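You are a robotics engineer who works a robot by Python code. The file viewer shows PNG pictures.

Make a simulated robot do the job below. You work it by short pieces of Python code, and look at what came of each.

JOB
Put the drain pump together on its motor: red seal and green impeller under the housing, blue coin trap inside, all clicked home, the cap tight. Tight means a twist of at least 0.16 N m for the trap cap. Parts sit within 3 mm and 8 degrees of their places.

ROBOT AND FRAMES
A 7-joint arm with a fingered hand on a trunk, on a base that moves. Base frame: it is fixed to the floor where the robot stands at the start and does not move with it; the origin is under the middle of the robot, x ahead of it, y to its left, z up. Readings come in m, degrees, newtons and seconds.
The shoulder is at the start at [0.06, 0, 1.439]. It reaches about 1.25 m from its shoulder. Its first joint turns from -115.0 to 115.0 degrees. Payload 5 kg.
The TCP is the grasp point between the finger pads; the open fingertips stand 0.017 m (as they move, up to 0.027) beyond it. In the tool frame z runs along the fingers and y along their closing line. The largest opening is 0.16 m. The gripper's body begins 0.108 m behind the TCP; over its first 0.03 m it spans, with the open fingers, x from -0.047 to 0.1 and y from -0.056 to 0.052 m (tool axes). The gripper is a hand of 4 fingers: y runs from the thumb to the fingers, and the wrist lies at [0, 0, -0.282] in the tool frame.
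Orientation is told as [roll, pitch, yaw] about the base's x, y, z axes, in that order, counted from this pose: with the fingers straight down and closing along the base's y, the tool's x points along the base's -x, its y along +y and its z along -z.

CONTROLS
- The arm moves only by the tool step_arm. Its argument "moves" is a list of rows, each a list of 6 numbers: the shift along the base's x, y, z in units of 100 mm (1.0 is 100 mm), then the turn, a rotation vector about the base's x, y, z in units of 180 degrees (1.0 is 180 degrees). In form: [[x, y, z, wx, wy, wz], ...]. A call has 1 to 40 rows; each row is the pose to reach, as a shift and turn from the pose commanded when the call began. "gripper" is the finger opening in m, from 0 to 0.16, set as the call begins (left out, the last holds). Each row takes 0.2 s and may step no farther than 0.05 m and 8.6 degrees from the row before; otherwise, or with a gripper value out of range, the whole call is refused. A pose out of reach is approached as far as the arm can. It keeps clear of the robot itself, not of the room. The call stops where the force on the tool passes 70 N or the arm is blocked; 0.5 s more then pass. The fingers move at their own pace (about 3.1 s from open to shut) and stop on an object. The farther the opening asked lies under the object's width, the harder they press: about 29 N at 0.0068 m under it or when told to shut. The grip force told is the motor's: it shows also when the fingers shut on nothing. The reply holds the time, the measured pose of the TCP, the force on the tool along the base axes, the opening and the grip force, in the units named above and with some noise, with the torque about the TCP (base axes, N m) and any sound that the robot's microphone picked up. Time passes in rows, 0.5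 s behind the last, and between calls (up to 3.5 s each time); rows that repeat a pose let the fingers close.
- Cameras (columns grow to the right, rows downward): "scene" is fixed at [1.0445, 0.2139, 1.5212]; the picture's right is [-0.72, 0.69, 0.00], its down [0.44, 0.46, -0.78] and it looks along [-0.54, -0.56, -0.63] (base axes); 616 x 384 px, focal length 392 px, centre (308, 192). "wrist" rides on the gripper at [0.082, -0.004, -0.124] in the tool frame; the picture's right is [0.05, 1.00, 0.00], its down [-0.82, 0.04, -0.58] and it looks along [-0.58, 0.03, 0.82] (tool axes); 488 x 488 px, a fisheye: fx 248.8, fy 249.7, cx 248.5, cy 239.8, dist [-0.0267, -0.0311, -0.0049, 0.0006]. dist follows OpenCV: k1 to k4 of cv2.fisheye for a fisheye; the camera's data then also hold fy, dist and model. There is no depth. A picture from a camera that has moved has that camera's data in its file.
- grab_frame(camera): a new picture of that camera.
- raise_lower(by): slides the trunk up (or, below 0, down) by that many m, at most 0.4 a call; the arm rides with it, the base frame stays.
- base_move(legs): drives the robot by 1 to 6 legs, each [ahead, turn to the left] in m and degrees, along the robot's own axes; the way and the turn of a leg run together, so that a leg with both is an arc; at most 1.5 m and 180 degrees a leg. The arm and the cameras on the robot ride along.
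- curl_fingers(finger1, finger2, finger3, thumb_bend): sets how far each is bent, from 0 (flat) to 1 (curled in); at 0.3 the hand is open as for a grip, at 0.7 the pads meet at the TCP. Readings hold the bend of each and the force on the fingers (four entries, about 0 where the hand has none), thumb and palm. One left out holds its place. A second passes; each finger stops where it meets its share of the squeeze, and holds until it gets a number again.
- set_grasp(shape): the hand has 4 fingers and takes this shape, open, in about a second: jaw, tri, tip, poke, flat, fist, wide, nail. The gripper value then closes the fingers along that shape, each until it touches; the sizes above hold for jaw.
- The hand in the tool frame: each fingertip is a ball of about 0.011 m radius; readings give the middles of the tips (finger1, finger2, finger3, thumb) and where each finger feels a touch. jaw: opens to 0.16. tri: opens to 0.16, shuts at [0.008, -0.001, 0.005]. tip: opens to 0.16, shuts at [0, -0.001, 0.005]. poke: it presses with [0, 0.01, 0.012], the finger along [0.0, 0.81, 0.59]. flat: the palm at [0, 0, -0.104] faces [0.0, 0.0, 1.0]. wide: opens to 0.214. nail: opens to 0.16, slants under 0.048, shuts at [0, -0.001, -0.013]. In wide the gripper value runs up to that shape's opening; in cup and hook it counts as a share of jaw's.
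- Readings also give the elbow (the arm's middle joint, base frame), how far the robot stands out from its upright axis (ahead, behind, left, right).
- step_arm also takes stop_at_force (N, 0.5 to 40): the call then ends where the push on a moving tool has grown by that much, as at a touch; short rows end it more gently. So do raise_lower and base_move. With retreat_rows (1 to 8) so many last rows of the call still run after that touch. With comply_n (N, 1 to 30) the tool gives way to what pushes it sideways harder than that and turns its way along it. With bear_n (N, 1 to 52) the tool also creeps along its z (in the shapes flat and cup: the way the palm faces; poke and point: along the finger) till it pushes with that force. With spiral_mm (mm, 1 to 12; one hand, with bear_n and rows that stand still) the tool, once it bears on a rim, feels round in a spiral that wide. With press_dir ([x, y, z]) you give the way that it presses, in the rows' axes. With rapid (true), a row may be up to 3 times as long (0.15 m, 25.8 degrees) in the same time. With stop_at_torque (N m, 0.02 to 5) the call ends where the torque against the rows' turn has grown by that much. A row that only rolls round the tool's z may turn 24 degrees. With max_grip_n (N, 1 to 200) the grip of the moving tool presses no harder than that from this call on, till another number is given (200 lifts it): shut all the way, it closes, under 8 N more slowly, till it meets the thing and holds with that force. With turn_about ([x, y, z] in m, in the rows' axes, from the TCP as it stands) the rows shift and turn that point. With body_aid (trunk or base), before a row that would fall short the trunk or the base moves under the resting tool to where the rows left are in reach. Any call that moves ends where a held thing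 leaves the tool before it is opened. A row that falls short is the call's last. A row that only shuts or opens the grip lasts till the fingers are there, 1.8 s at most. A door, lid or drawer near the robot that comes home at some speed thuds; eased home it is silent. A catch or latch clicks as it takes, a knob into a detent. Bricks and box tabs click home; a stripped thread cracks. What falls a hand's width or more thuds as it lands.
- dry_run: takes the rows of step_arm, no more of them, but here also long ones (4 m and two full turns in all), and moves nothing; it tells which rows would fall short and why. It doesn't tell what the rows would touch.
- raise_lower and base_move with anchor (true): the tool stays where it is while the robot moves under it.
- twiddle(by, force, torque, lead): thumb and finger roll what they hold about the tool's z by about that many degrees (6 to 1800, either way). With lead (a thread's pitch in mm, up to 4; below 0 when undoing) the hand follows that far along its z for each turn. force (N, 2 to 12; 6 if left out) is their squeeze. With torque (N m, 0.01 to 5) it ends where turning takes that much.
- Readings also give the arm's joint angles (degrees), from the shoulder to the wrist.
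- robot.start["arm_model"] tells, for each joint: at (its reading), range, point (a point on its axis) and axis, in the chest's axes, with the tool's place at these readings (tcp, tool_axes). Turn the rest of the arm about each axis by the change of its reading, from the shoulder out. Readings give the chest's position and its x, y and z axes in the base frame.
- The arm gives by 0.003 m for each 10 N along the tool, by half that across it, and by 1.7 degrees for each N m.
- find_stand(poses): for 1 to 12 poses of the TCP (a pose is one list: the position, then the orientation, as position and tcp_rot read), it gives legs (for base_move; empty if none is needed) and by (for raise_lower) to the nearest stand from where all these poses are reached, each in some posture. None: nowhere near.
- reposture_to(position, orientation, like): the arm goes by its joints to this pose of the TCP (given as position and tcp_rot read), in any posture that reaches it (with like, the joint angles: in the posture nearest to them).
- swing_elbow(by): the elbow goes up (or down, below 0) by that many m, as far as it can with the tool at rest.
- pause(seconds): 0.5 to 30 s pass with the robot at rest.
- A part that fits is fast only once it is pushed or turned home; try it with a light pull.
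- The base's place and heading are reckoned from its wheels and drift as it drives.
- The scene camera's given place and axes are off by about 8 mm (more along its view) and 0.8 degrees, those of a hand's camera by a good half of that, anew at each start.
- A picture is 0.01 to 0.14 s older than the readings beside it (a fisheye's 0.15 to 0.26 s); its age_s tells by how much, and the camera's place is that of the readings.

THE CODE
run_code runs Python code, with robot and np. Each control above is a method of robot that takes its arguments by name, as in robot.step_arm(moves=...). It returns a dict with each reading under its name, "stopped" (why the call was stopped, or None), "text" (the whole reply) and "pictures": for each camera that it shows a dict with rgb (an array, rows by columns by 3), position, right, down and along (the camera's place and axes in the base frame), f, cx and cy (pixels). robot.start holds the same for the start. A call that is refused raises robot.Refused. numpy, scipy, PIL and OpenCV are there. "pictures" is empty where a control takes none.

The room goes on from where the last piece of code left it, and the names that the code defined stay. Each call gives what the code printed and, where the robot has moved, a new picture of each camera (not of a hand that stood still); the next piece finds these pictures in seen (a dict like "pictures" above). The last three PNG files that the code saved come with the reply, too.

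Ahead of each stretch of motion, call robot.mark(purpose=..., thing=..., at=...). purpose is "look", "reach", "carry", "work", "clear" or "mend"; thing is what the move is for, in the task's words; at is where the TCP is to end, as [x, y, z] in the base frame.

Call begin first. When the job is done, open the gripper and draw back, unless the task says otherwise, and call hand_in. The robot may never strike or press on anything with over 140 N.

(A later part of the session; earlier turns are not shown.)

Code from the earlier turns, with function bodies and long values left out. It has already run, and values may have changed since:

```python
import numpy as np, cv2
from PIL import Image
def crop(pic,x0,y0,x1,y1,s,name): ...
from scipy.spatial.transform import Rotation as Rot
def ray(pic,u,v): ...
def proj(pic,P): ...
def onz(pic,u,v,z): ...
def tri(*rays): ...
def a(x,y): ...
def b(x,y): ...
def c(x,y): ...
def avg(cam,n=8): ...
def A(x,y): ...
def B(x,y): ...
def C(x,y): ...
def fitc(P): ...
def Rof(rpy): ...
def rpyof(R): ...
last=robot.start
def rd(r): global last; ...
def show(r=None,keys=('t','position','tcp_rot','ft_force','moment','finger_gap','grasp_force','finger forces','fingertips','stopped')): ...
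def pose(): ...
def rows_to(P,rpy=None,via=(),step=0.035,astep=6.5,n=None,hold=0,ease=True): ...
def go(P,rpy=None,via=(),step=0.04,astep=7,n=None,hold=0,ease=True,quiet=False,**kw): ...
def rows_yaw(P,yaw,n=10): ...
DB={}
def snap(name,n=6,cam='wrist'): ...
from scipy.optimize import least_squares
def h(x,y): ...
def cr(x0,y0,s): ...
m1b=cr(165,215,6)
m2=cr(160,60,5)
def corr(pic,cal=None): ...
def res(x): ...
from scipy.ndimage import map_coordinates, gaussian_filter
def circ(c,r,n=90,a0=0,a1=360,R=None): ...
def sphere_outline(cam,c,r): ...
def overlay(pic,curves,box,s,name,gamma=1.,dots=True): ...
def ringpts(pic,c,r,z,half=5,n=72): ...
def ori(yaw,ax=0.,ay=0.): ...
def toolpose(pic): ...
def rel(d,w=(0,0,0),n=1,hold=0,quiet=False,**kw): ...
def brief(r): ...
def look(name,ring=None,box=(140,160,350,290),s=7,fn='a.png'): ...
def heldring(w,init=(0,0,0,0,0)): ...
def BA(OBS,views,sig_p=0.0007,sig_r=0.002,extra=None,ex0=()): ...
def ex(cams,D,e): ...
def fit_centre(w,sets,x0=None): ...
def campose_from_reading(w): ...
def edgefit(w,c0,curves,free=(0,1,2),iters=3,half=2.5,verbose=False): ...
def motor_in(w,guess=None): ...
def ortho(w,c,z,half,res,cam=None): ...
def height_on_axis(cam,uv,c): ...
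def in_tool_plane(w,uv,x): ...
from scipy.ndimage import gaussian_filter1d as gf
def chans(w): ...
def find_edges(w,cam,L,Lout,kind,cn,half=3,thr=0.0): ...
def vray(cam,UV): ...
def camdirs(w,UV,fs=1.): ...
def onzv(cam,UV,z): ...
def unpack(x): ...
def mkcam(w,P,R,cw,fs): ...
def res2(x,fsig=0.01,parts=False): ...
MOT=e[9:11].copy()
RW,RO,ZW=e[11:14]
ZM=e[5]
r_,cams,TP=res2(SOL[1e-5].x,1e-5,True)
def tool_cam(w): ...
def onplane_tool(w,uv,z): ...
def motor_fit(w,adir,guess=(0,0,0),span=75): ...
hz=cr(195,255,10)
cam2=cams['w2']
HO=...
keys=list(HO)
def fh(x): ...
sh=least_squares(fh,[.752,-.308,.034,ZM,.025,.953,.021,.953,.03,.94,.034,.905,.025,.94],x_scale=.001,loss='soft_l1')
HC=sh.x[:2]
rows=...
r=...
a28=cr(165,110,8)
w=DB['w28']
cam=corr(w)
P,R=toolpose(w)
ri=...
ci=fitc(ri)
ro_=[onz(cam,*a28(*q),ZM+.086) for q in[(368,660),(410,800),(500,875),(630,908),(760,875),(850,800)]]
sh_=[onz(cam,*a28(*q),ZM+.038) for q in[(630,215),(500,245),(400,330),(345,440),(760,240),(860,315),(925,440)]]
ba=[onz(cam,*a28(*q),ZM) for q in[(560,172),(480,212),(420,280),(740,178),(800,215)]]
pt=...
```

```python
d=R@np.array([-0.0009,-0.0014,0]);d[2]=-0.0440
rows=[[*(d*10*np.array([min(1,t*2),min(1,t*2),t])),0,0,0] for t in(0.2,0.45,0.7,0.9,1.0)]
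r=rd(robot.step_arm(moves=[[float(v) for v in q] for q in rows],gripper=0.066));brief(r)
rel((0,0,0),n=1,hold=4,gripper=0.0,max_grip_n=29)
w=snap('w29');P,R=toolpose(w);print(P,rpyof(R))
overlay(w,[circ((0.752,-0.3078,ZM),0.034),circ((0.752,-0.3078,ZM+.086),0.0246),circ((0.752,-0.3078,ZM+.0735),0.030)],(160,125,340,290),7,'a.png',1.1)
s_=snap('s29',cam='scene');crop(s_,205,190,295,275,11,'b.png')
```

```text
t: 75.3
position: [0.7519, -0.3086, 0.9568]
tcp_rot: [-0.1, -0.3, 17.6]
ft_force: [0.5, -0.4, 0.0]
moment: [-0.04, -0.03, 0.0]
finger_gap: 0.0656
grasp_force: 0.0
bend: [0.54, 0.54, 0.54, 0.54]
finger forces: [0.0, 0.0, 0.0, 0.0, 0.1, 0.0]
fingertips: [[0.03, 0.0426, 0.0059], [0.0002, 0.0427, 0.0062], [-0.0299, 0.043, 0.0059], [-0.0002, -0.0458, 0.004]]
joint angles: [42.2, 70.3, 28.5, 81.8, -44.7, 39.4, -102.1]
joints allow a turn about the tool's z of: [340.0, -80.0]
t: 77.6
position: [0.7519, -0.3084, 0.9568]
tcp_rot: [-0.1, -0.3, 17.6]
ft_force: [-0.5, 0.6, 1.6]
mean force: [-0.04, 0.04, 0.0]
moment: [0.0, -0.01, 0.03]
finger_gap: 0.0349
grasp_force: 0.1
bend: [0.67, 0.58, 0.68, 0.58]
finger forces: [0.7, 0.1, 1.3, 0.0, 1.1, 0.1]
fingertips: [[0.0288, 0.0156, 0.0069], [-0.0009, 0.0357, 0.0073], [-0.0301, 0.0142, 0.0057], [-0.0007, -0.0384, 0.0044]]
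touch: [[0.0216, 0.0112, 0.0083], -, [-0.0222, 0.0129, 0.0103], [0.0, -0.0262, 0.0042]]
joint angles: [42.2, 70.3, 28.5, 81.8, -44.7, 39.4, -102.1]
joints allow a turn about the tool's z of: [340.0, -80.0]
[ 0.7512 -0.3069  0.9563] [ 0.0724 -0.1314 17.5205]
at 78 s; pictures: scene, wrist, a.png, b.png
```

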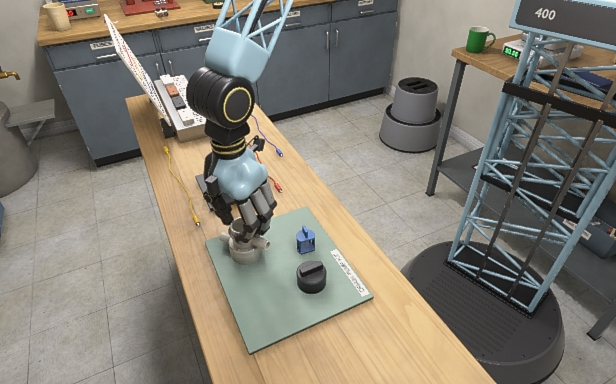

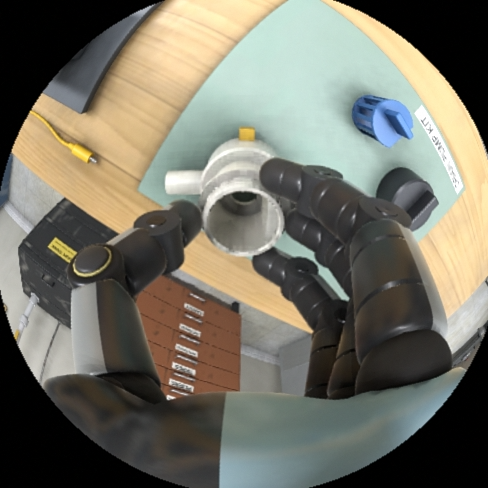

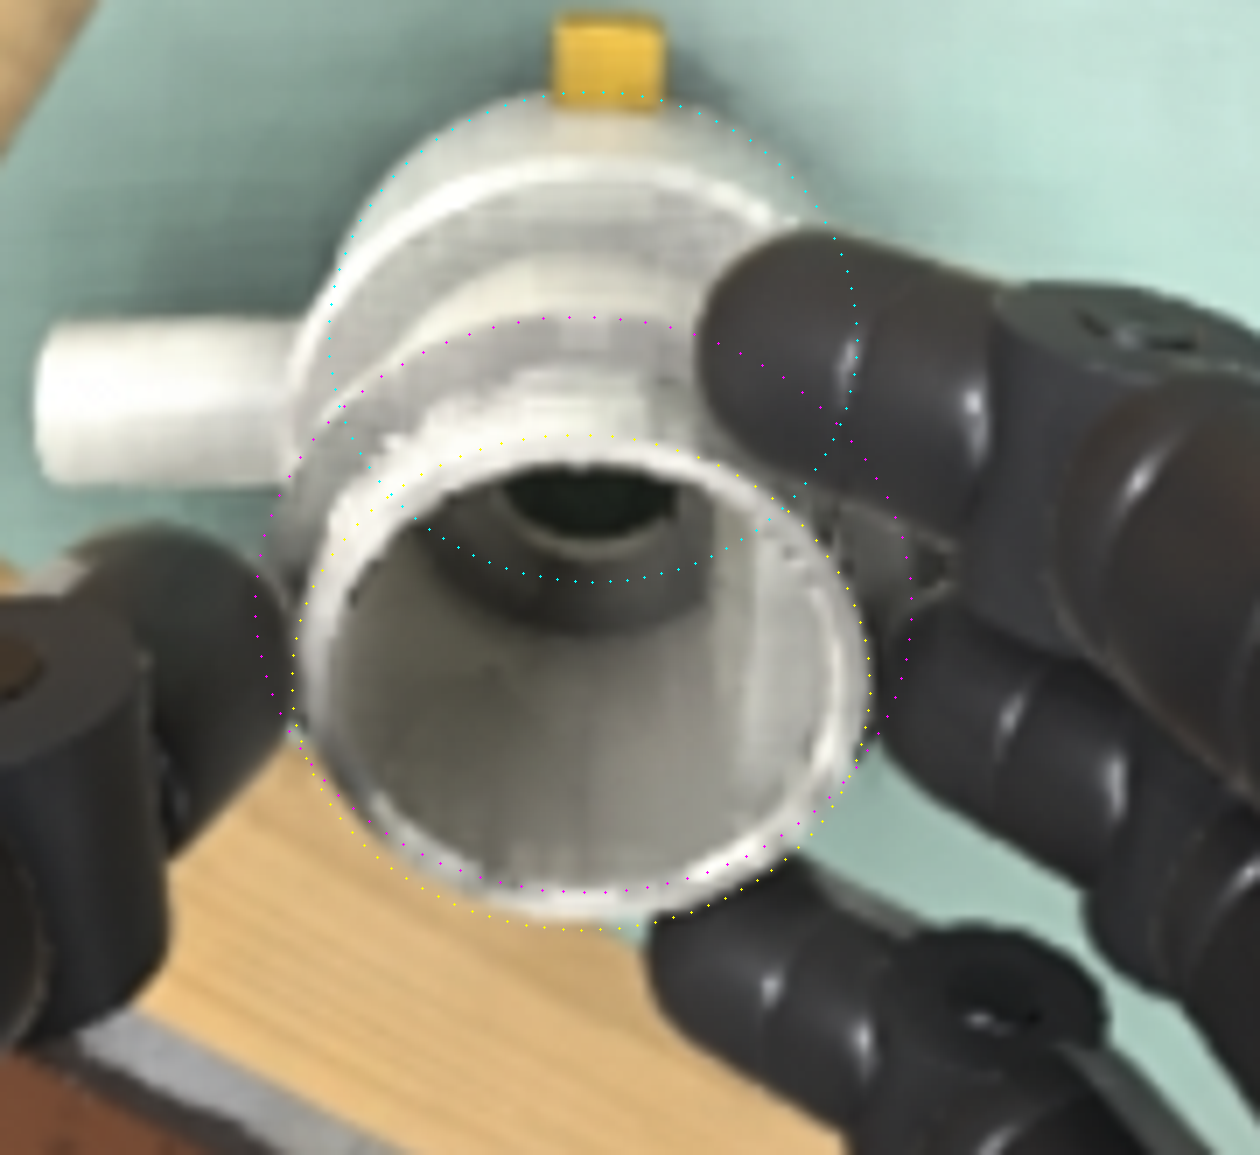

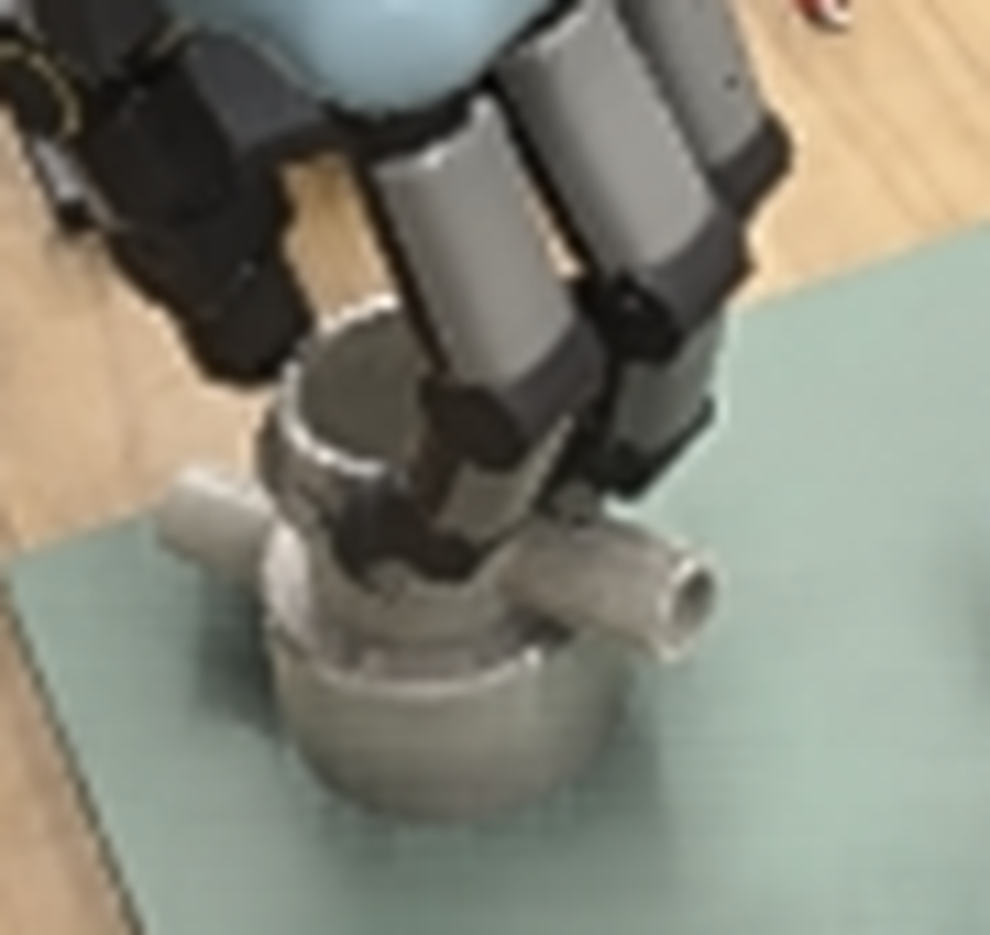

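```python
r=rd(robot.pause(seconds=1.0));brief(r)
w=snap('w30');P,R=toolpose(w);print(P,rpyof(R))
overlay(w,[circ((0.752,-0.3078,ZM),0.034),circ((0.752,-0.3078,ZM+.086),0.0246),circ((0.752,-0.3078,ZM+.0735),0.030)],(160,120,340,290),7,'a.png',1.1)
```

```text
t: 78.6
position: [0.7518, -0.3084, 0.9571]
tcp_rot: [0.2, -0.1, 17.6]
ft_force: [-1.1, 1.2, 1.1]
mean force: [-0.1, 0.46, 0.57]
moment: [0.08, 0.07, 0.01]
finger_gap: 0.0326
grasp_force: 20.6
bend: [0.67, 0.59, 0.69, 0.58]
finger forces: [8.3, 5.7, 8.5, 0.1, 18.4, 0.1]
fingertips: [[0.0298, 0.0172, 0.0067], [0.0008, 0.0321, 0.0062], [-0.0301, 0.0116, 0.0069], [0.0002, -0.0354, 0.0036]]
touch: [[0.0238, 0.0146, 0.0171], [0.001, 0.0232, 0.0056], [-0.0246, 0.01, 0.0187], [0.0012, -0.0258, 0.0041]]
joint angles: [42.3, 70.3, 28.6, 81.7, -44.6, 39.6, -102.2]
[ 0.7511 -0.3076  0.957 ] [ 0.1611  0.0365 17.5647]
at 79 s; pictures: scene, wrist, a.png
```

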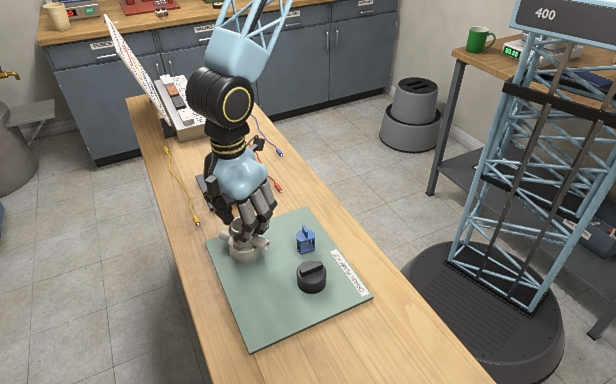

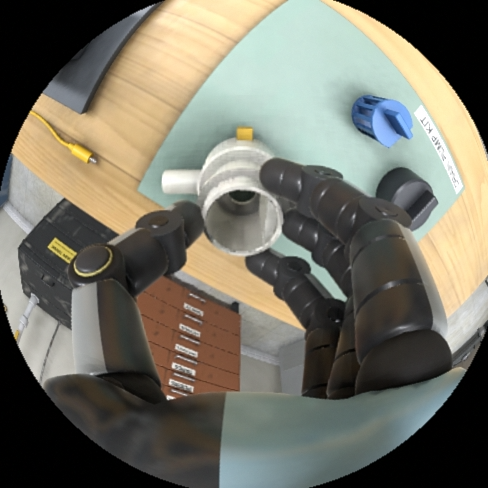

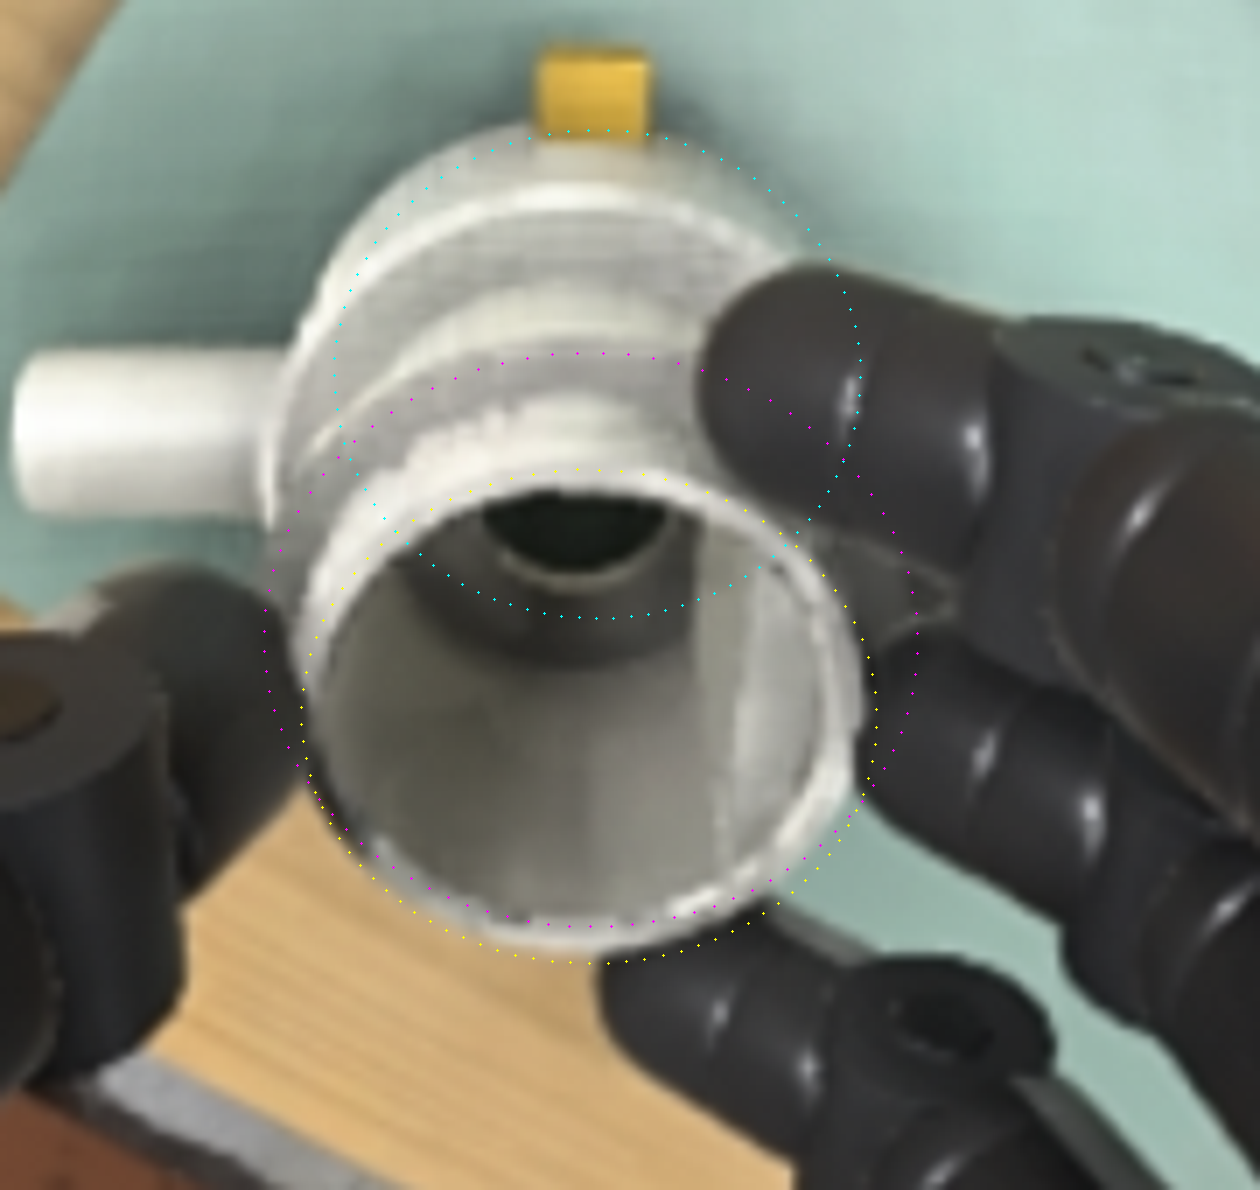

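```python
robot.mark(purpose='carry',thing='housing',at=[0.6397,-0.5338,1.019])
rel((0,0,0.025),n=3,hold=2)
w=snap('w31');P,R=toolpose(w);print(P,rpyof(R))
overlay(w,[],(150,115,330,285),7,'a.png',1.1)
s_=snap('s31',cam='scene');crop(s_,205,180,295,275,11,'b.png')
```

```text
t: 80.0
position: [0.7498, -0.3085, 0.9817]
tcp_rot: [-0.1, -0.3, 17.5]
ft_force: [0.1, 1.3, -1.1]
mean force: [0.12, 0.16, -0.86]
moment: [-0.04, 0.01, 0.0]
finger_gap: 0.0322
grasp_force: 28.9
bend: [0.67, 0.59, 0.7, 0.58]
finger forces: [10.6, 9.4, 10.2, 0.0, 25.6, 0.0]
fingertips: [[0.0298, 0.0172, 0.0067], [0.0008, 0.0321, 0.0062], [-0.0306, 0.0115, 0.0077], [0.0003, -0.0344, 0.0035]]
touch: [[0.0244, 0.0139, 0.0157], [0.0014, 0.0242, 0.0059], [-0.0242, 0.0083, 0.0169], [0.0021, -0.026, 0.0034]]
joint angles: [42.8, 68.0, 29.2, 83.1, -43.9, 40.4, -102.3]
joints allow a turn about the tool's z of: [340.0, -80.0]
[ 0.7513 -0.3063  0.9811] [ 0.2009 -0.1038 17.6201]
at 80 s; pictures: scene, wrist, a.png, b.png
```

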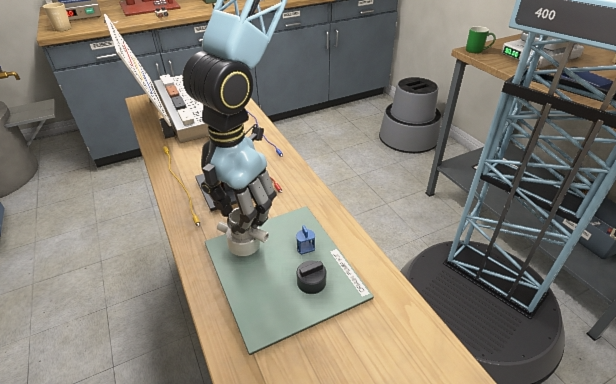

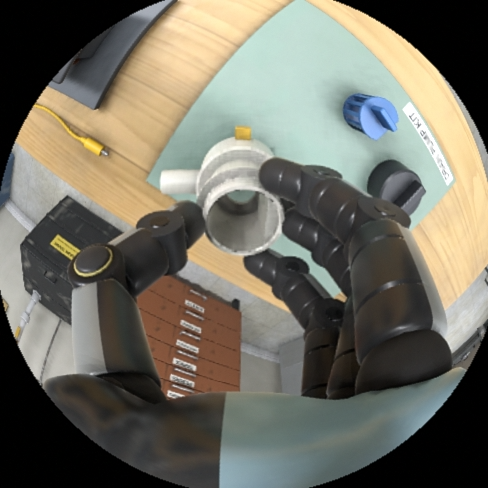

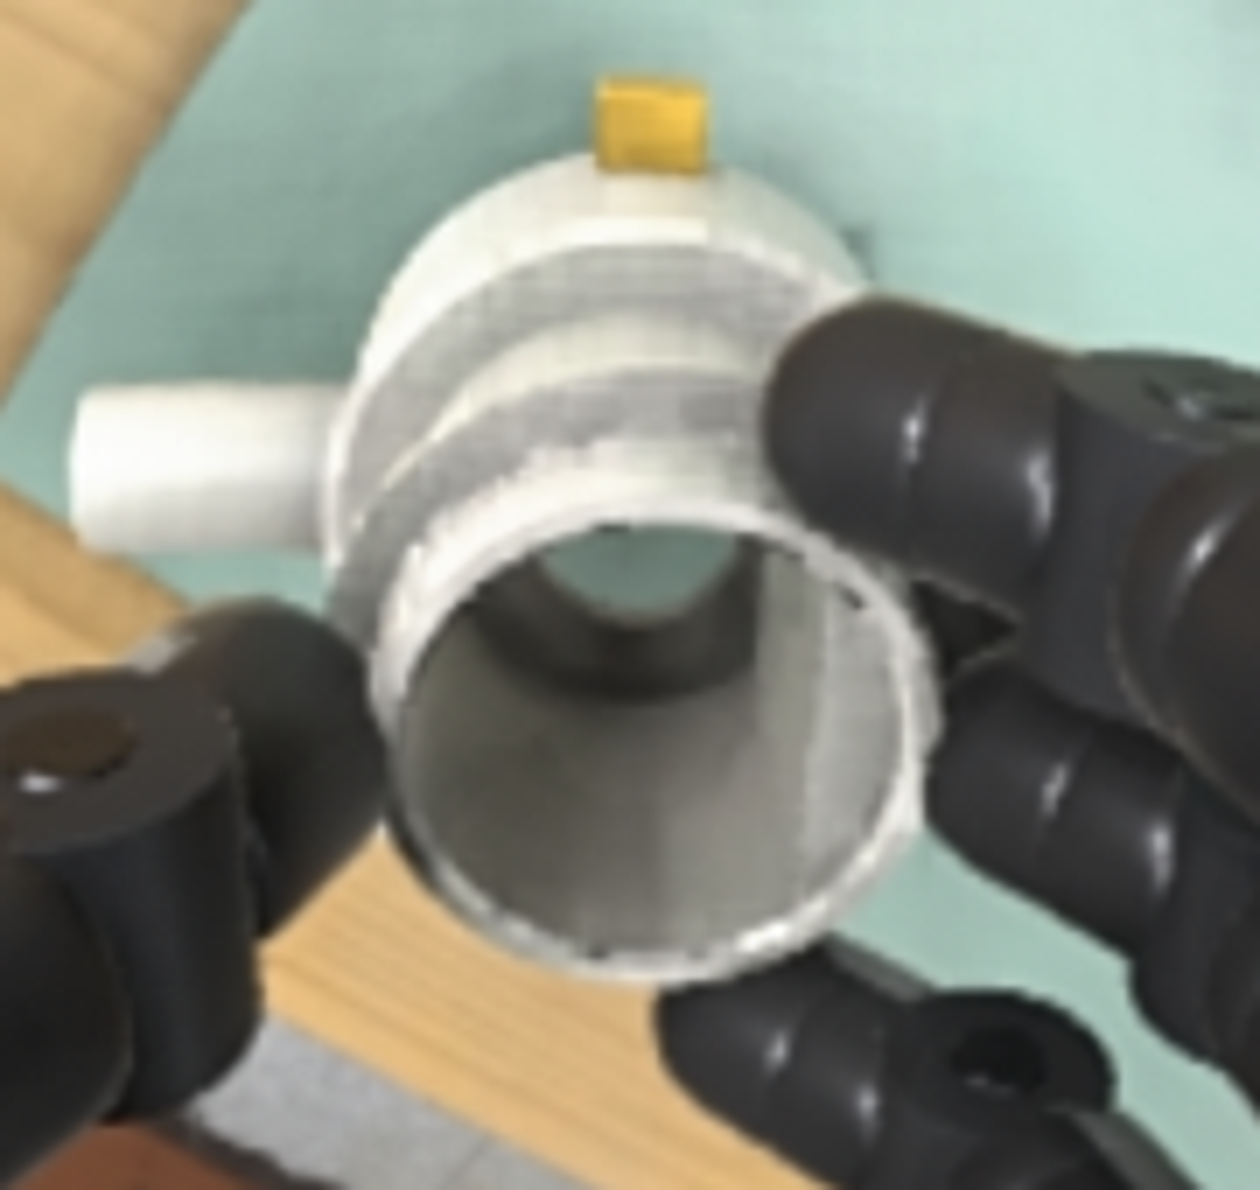

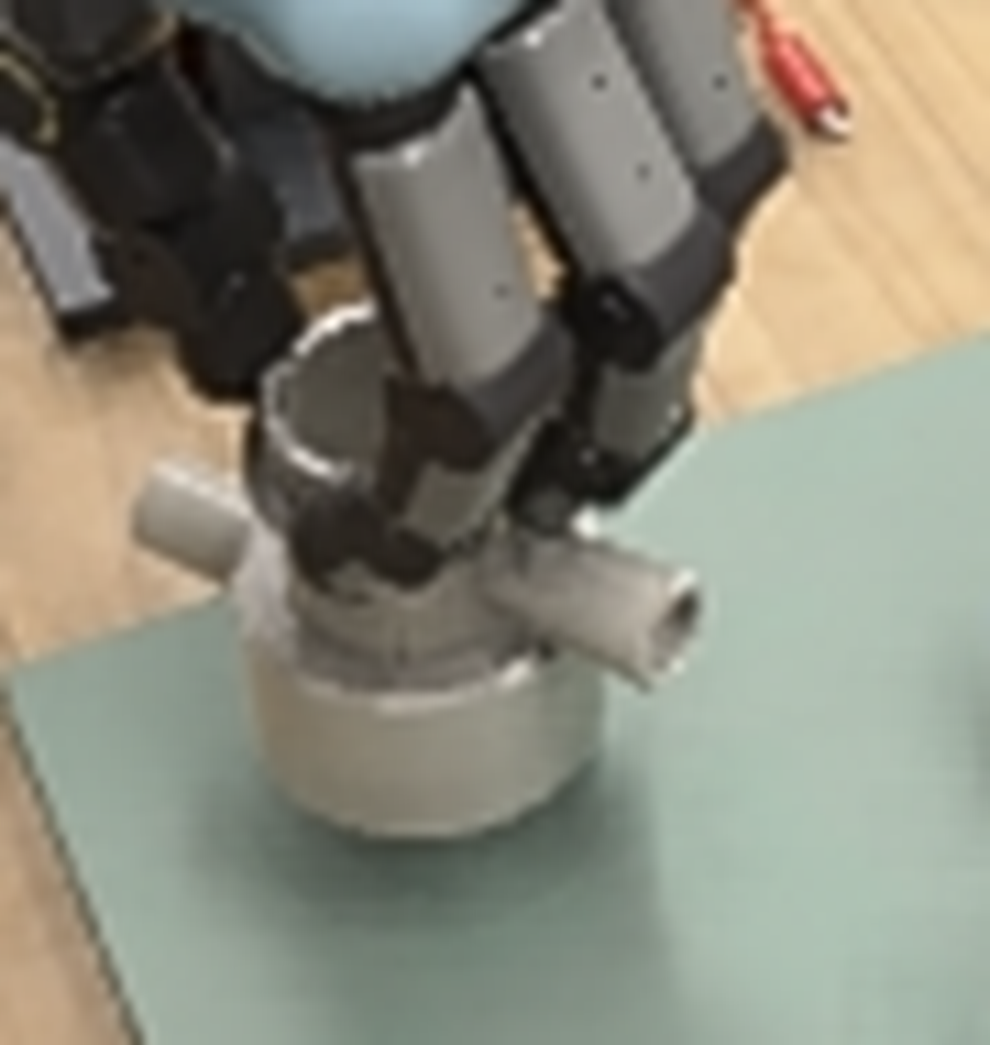

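```python
# housing template from w29 (standing on the mat); frame: x toward key, z up, origin at the bottom centre
w=DB['w29'];cam=corr(w);P29,R29=toolpose(w);a29=cr(160,125,7)
ri=fitc([onz(cam,*a29(*q),ZM+.086) for q in[(590,462),(470,485),(375,560),(330,670),(375,790),(470,865),(590,893),(720,868),(810,780),(835,670),(800,560),(710,490)]]);print(ri)
H0=np.r_[ri[0],ZM];lugp=np.array([onz(cam,*a29(*q),ZM+.010) for q in[(553,22),(664,24),(662,110),(556,106)]]);v=lugp.mean(0)-H0;ya=np.arctan2(v[1],v[0]);print('lug dir',np.degrees(ya)%360,np.linalg.norm(v[:2]))
RH0=Rot.from_euler('z',ya).as_matrix()
def line(a_,b_,n):return np.linspace(a_,b_,n)
def arc(r,z,a0,a1,n):return circ((0,0,z),r,n,a0,a1),circ((0,0,z),r+.0005,n,a0,a1)
def seg(a_,b_,out,n):L=line(np.array(a_),np.array(b_),n);return L,L+np.array(out)*.0005
print('lug',(lugp-H0)@RH0);print('port',(np.array([onz(cam,*a29(*q),ZM+.022) for q in[(60,322),(290,318),(60,483),(270,483),(35,400)]])-H0)@RH0)
print('shoulder in',fitc([onz(cam,*a29(*q),ZM+.038) for q in[(590,182),(480,200),(380,268),(315,365),(700,198),(750,222)]]))
print('hole',fitc([onz(cam,*a29(*q),ZM+.038) for q in[(503,487),(540,527),(590,540),(640,528),(680,492)]]))
def chans(w):
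    im=w['rgb'].astype(float)
    return {'g':im.mean(2),'red':im[...,0]-0.5*(im[...,1]+im[...,2]),'green':im[...,1]-0.5*(im[...,0]+im[...,2]),'blue':im[...,2]-0.5*(im[...,0]+im[...,1]),'gr':(im[...,1]-im[...,0])/(im[...,1]+im[...,0]+10)*255,'yel':0.5*(im[...,0]+im[...,1])-im[...,2],'b':im[...,2]}
HM=[(arc(.034,0,14,62,12),'-','g'),(arc(.034,0,-32,-14,5),'-','g'),
    (arc(.0308,.038,-25,75,22),'+','g'),(arc(.021,.086,-35,55,20),'+','g'),(arc(.021,.086,140,205,14),'+','g'),
    (seg((.034,.0063,.01),(.040,.0063,.01),(0,1,0),5),'-','yel'),(seg((.034,-.0063,.01),(.040,-.0063,.01),(0,-1,0),5),'-','yel'),(seg((.0415,-.004,.01),(.0415,.004,.01),(1,0,0),5),'-','yel'),
    (seg((.0075,.040,.022),(.0075,.060,.022),(1,0,0),9),'-','b'),(seg((-.0135,.042,.022),(-.0135,.060,.022),(-1,0,0),9),'-','b'),(seg((-.008,.0665,.022),(.003,.0665,.022),(0,1,0),5),'-','b')]
TPL=[]
for (L,Lo),kind,cn in HM:
    Lw=H0+L@RH0.T;Low=H0+Lo@RH0.T
    e=find_edges(w,cam,Lw,Low,kind,cn,half=2.8,thr=1.5)
    Q=np.array([(onz(cam,*q[0],ZM+L[0,2])-H0)@RH0 for q in e]);Qo=np.array([(onz(cam,*(q[0]+q[1]*.7),ZM+L[0,2])-H0)@RH0 for q in e])
    print(len(L),len(e),end=' | ');TPL.append((Q,Qo,kind,cn))
overlay(w,[H0+t[0]@RH0.T for t in TPL],(150,115,330,285),7,'a.png',1.1)
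def track(w,TPL,p_,R_,halves=(5,3,2,1.5),cam=None):
    cam=cam or tool_cam(w);ch=chans(w)
    for half in halves:
        Ls=[];U=[];N=[]
        for Q,Qo,kind,cn in TPL:
            UV=proj(cam,p_+Q@R_.T);UO=proj(cam,p_+Qo@R_.T)
            for q,uv,uo in zip(Q,UV,UO):
                nn=(uo-uv)/np.linalg.norm(uo-uv);t=np.arange(-half-2,half+2.01,0.1);g=map_coordinates(ch[cn],[uv[1]+t*nn[1],uv[0]+t*nn[0]],order=1)
                sc=gf(g,5,order=1)*10*(1 if kind=='+' else -1);i=np.argmax(np.where(np.abs(t)<=half,sc,-1e9))
                if abs(t[i])>half-.15 or sc[i]<1.5: continue
                Ls.append(q);U.append(uv+t[i]*nn);N.append(nn)
        Ls,U,N=map(np.array,(Ls,U,N))
        f=lambda x:((proj(cam,p_+x[:3]+Ls@(Rot.from_rotvec(x[3:]).as_matrix()@R_).T)-U)*N).sum(1)
        s_=least_squares(f,np.zeros(6),x_scale=[.001]*3+[.02]*3,loss='cauchy',f_scale=.4);p_=p_+s_.x[:3];R_=Rot.from_rotvec(s_.x[3:]).as_matrix()@R_
    sd=np.sqrt(np.diag(np.linalg.inv(s_.jac.T@s_.jac)))*0.25
    return p_,R_,np.median(np.abs(s_.fun)),len(Ls),sd
pH=R29.T@(H0-P29);RH=R29.T@RH0;FL=np.diag([1.,-1,-1])
for k in('w29','w30','w31'):
    pH,RH,e_,n_,sd_=track(DB[k],TPL,pH,RH);print('\n',k,pH,Rot.from_matrix(RH@FL).as_rotvec(degrees=True),e_,n_,sd_[:3],np.degrees(sd_[3:]))
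w=DB['w31'];P,R=toolpose(w);overlay(w,[P+(pH+t[0]@RH.T)@R.T for t in TPL],(150,115,330,285),7,'b.png',1.1)
```

```text
(array([ 0.7509, -0.3077]), np.float64(0.021348150114392297), np.float64(0.00025823475142712417))
lug dir 198.1943345832525 0.038369749496119376
lug [[ 0.0434  0.0066  0.01  ]
 [ 0.0437 -0.0061  0.01  ]
 [ 0.0332 -0.0064  0.01  ]
 [ 0.0332  0.0059  0.01  ]]
port [[ 0.0101  0.0635  0.022 ]
 [ 0.0102  0.0355  0.022 ]
 [-0.0111  0.0656  0.022 ]
 [-0.011   0.0388  0.022 ]
 [ 0.0001  0.0677  0.022 ]]
shoulder in (array([ 0.7514, -0.3073]), np.float64(0.032090903827503535), np.float64(0.00012636578158338008))
hole (array([ 0.7499, -0.3081]), np.float64(0.010617052963491167), np.float64(6.430727236830347e-05))
12 12 | 5 5 | 22 22 | 20 20 | 14 14 | 5 5 | 5 5 | 5 0 | 9 3 | 9 6 | 5 5 | Traceback (most recent call last):
  File "code56", line 26, in <module>
    overlay(w,[H0+t[0]@RH0.T for t in TPL],(150,115,330,285),7,'a.png',1.1)
                  ~~~~^~~~~~
ValueError: matmul: Input operand 1 has a mismatch in its core dimension 0, with gufunc signature (n?,k),(k,m?)->(n?,m?) (size 3 is different from 0)
at 80 s; pictures: none, as the robot has not moved
```

```python
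HM=[(arc(.034,0,14,62,12),'-','g'),(arc(.034,0,-32,-14,5),'-','g'),
    (arc(.0318,.038,-25,75,22),'+','g'),(arc(.0213,.086,-35,55,20),'+','g'),(arc(.0213,.086,140,205,14),'+','g'),
    (seg((.035,.0063,.01),(.042,.0063,.01),(0,1,0),5),'-','yel'),(seg((.035,-.0063,.01),(.042,-.0063,.01),(0,-1,0),5),'-','yel'),(seg((.0438,-.004,.01),(.0438,.004,.01),(1,0,0),5),'-','yel'),
    (seg((.0102,.040,.022),(.0102,.060,.022),(1,0,0),9),'-','b'),(seg((-.011,.042,.022),(-.011,.060,.022),(-1,0,0),9),'-','b'),(seg((-.005,.0675,.022),(.005,.0675,.022),(0,1,0),5),'-','b')]
w=DB['w29'];cam=corr(w);TPL=[]
for (L,Lo),kind,cn in HM:
    Lw=H0+L@RH0.T;Low=H0+Lo@RH0.T
    e=find_edges(w,cam,Lw,Low,kind,cn,half=2.5,thr=1.5)
    Q=np.array([(onz(cam,*q[0],ZM+L[0,2])-H0)@RH0 for q in e]);Qo=np.array([(onz(cam,*(q[0]+q[1]*.7),ZM+L[0,2])-H0)@RH0 for q in e])
    print(len(L),len(e),end=' | ')
    if len(e):TPL.append((Q,Qo,kind,cn))
overlay(w,[H0+t[0]@RH0.T for t in TPL],(150,115,330,285),7,'a.png',1.1)
def track(w,TPL,p_,R_,halves=(5,3,2,1.5),cam=None):
    cam=cam or tool_cam(w);ch=chans(w)
    for half in halves:
        Ls=[];U=[];N=[]
        for Q,Qo,kind,cn in TPL:
            UV=proj(cam,p_+Q@R_.T);UO=proj(cam,p_+Qo@R_.T)
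            for q,uv,uo in zip(Q,UV,UO):
                nn=(uo-uv)/np.linalg.norm(uo-uv);t=np.arange(-half-2,half+2.01,0.1);g=map_coordinates(ch[cn],[uv[1]+t*nn[1],uv[0]+t*nn[0]],order=1)
                sc=gf(g,5,order=1)*10*(1 if kind=='+' else -1);i=np.argmax(np.where(np.abs(t)<=half,sc,-1e9))
                if abs(t[i])>half-.15 or sc[i]<1.5: continue
                Ls.append(q);U.append(uv+t[i]*nn);N.append(nn)
        Ls,U,N=map(np.array,(Ls,U,N))
        f=lambda x:((proj(cam,p_+x[:3]+Ls@(Rot.from_rotvec(x[3:]).as_matrix()@R_).T)-U)*N).sum(1)
        s_=least_squares(f,np.zeros(6),x_scale=[.001]*3+[.02]*3,loss='cauchy',f_scale=.4);p_=p_+s_.x[:3];R_=Rot.from_rotvec(s_.x[3:]).as_matrix()@R_
    sd=np.sqrt(np.diag(np.linalg.inv(s_.jac.T@s_.jac)))*0.25
    return p_,R_,np.median(np.abs(s_.fun)),len(Ls),sd
pH=R29.T@(H0-P29);RH=R29.T@RH0;FL=np.diag([1.,-1,-1])
for k in('w29','w30','w31'):
    pH,RH,e_,n_,sd_=track(DB[k],TPL,pH,RH);print('\n',k,pH,Rot.from_matrix(RH@FL).as_rotvec(degrees=True),e_,n_,sd_[:3],np.degrees(sd_[3:]))
w=DB['w31'];P,R=toolpose(w);overlay(w,[P+(pH+t[0]@RH.T)@R.T for t in TPL],(150,115,330,285),7,'b.png',1.1)
```

```text
12 12 | 5 5 | 22 22 | 20 20 | 14 14 | 5 5 | 5 5 | 5 5 | 9 9 | 9 9 | 5 5 | 
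 w29 [ 0.0007 -0.0008  0.088 ] [ 0.0729  0.132  -0.6761] 0.0 111 [0.0001 0.0001 0.0001] [0.0615 0.0478 0.0756]

 w30 [ 0.001  -0.0034  0.0876] [ 1.3896 -0.2582  0.2841] 0.20114969428860974 108 [0.0001 0.0001 0.0002] [0.0939 0.0701 0.1094]

 w31 [ 0.0015 -0.0051  0.0874] [ 2.9379 -0.1488  0.3372] 0.12268374336082384 99 [0.0001 0.0001 0.0002] [0.101  0.0752 0.1141]
at 80 s; pictures: a.png, b.png
```

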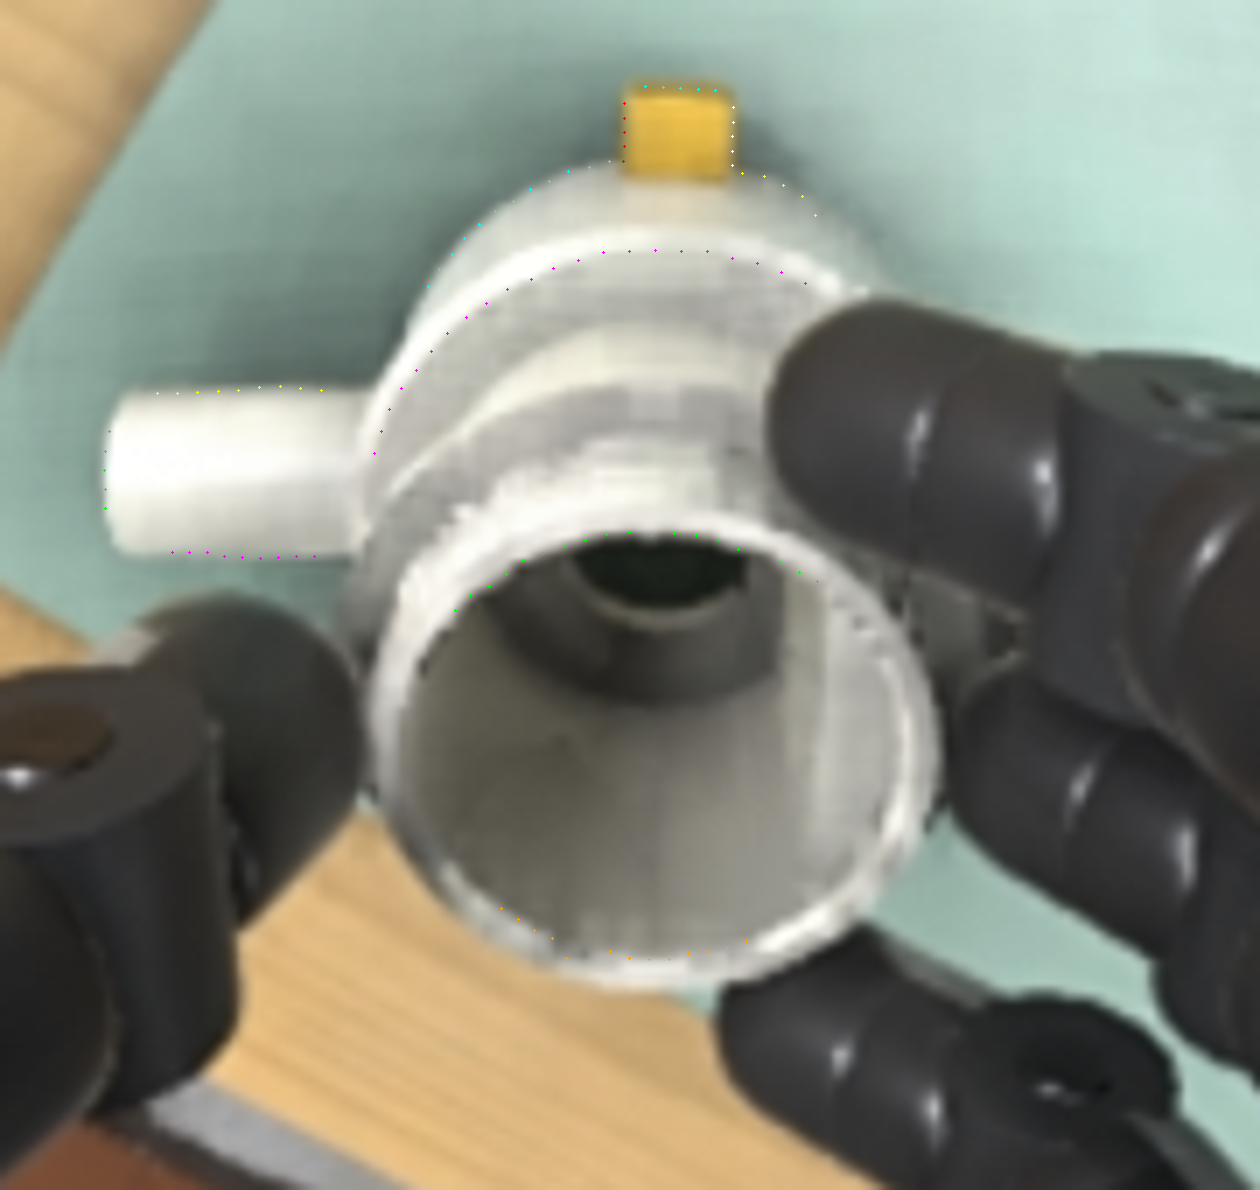

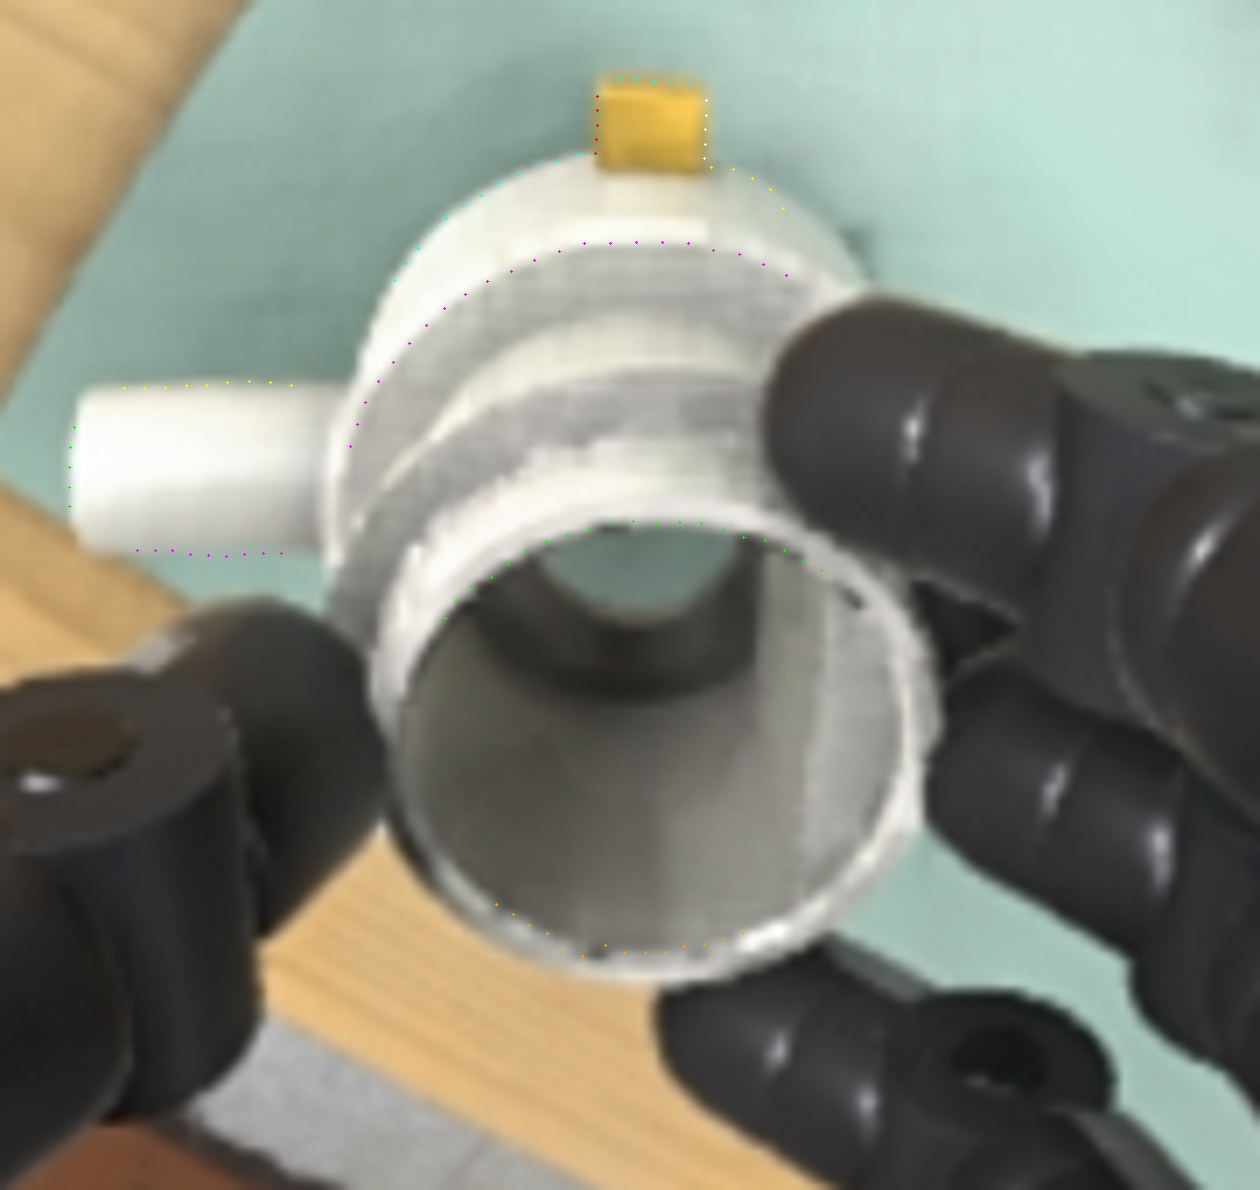

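```python
KEY=163.5
def tool_for(pw,yaw,p_,R_):
    Rw=Rot.from_euler('z',yaw,degrees=True).as_matrix();Rt=Rw@R_.T;return np.array(pw)-Rt@p_,Rt
Pt,Rt=tool_for((*MOT,0.972),KEY,pH,RH);print(Pt,rpyof(Rt))
go(Pt,rpyof(Rt),via=[(0.738,-0.335,1.04),(0.69,-0.435,1.075)],step=0.03,hold=2,quiet=True);brief(last)
w=snap('w32');P,R=toolpose(w);print(P,rpyof(R))
pH,RH,e_,n_,sd_=track(w,TPL,pH,RH);print(pH,Rot.from_matrix(RH@FL).as_rotvec(degrees=True),e_,n_)
overlay(w,[circ((*MOT,ZW),RW),circ((*MOT,ZW),RO)]+[P+(pH+t[0]@RH.T)@R.T for t in TPL],(170,75,320,225),9,'a.png',0.8)
s_=snap('s32',cam='scene');crop(s_,185,95,275,195,11,'b.png')
```

```text
[ 0.6415 -0.5337  1.0596] [  2.9384   0.1401 -16.1591]
t: 83.3
position: [0.6436, -0.5341, 1.0596]
tcp_rot: [3.0, 0.2, -16.1]
ft_force: [-0.1, 0.9, -1.3]
mean force: [0.01, -0.38, -1.39]
moment: [0.0, 0.01, 0.05]
finger_gap: 0.0319
grasp_force: 29.0
bend: [0.67, 0.59, 0.7, 0.58]
finger forces: [13.0, 10.1, 9.9, 0.1, 26.0, 0.0]
fingertips: [[0.0301, 0.0162, 0.0071], [0.0008, 0.0321, 0.0062], [-0.0299, 0.0089, 0.007], [0.0003, -0.0344, 0.0035]]
touch: [[0.024, 0.0147, 0.0138], [0.0016, 0.0238, 0.006], [-0.0247, 0.0073, 0.0144], [0.0021, -0.0259, 0.0031]]
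joint angles: [60.1, 63.8, 28.4, 77.4, -31.3, 48.1, -97.8]
joints allow a turn about the tool's z of: [320.0, -90.0]
[ 0.6437 -0.5339  1.0599] [  2.9958   0.222  -16.1779]
[ 0.0016 -0.0054  0.0882] [3.1896 0.3762 0.6545] 0.20760511386823094 106
at 83 s; pictures: scene, wrist, a.png, b.png
```

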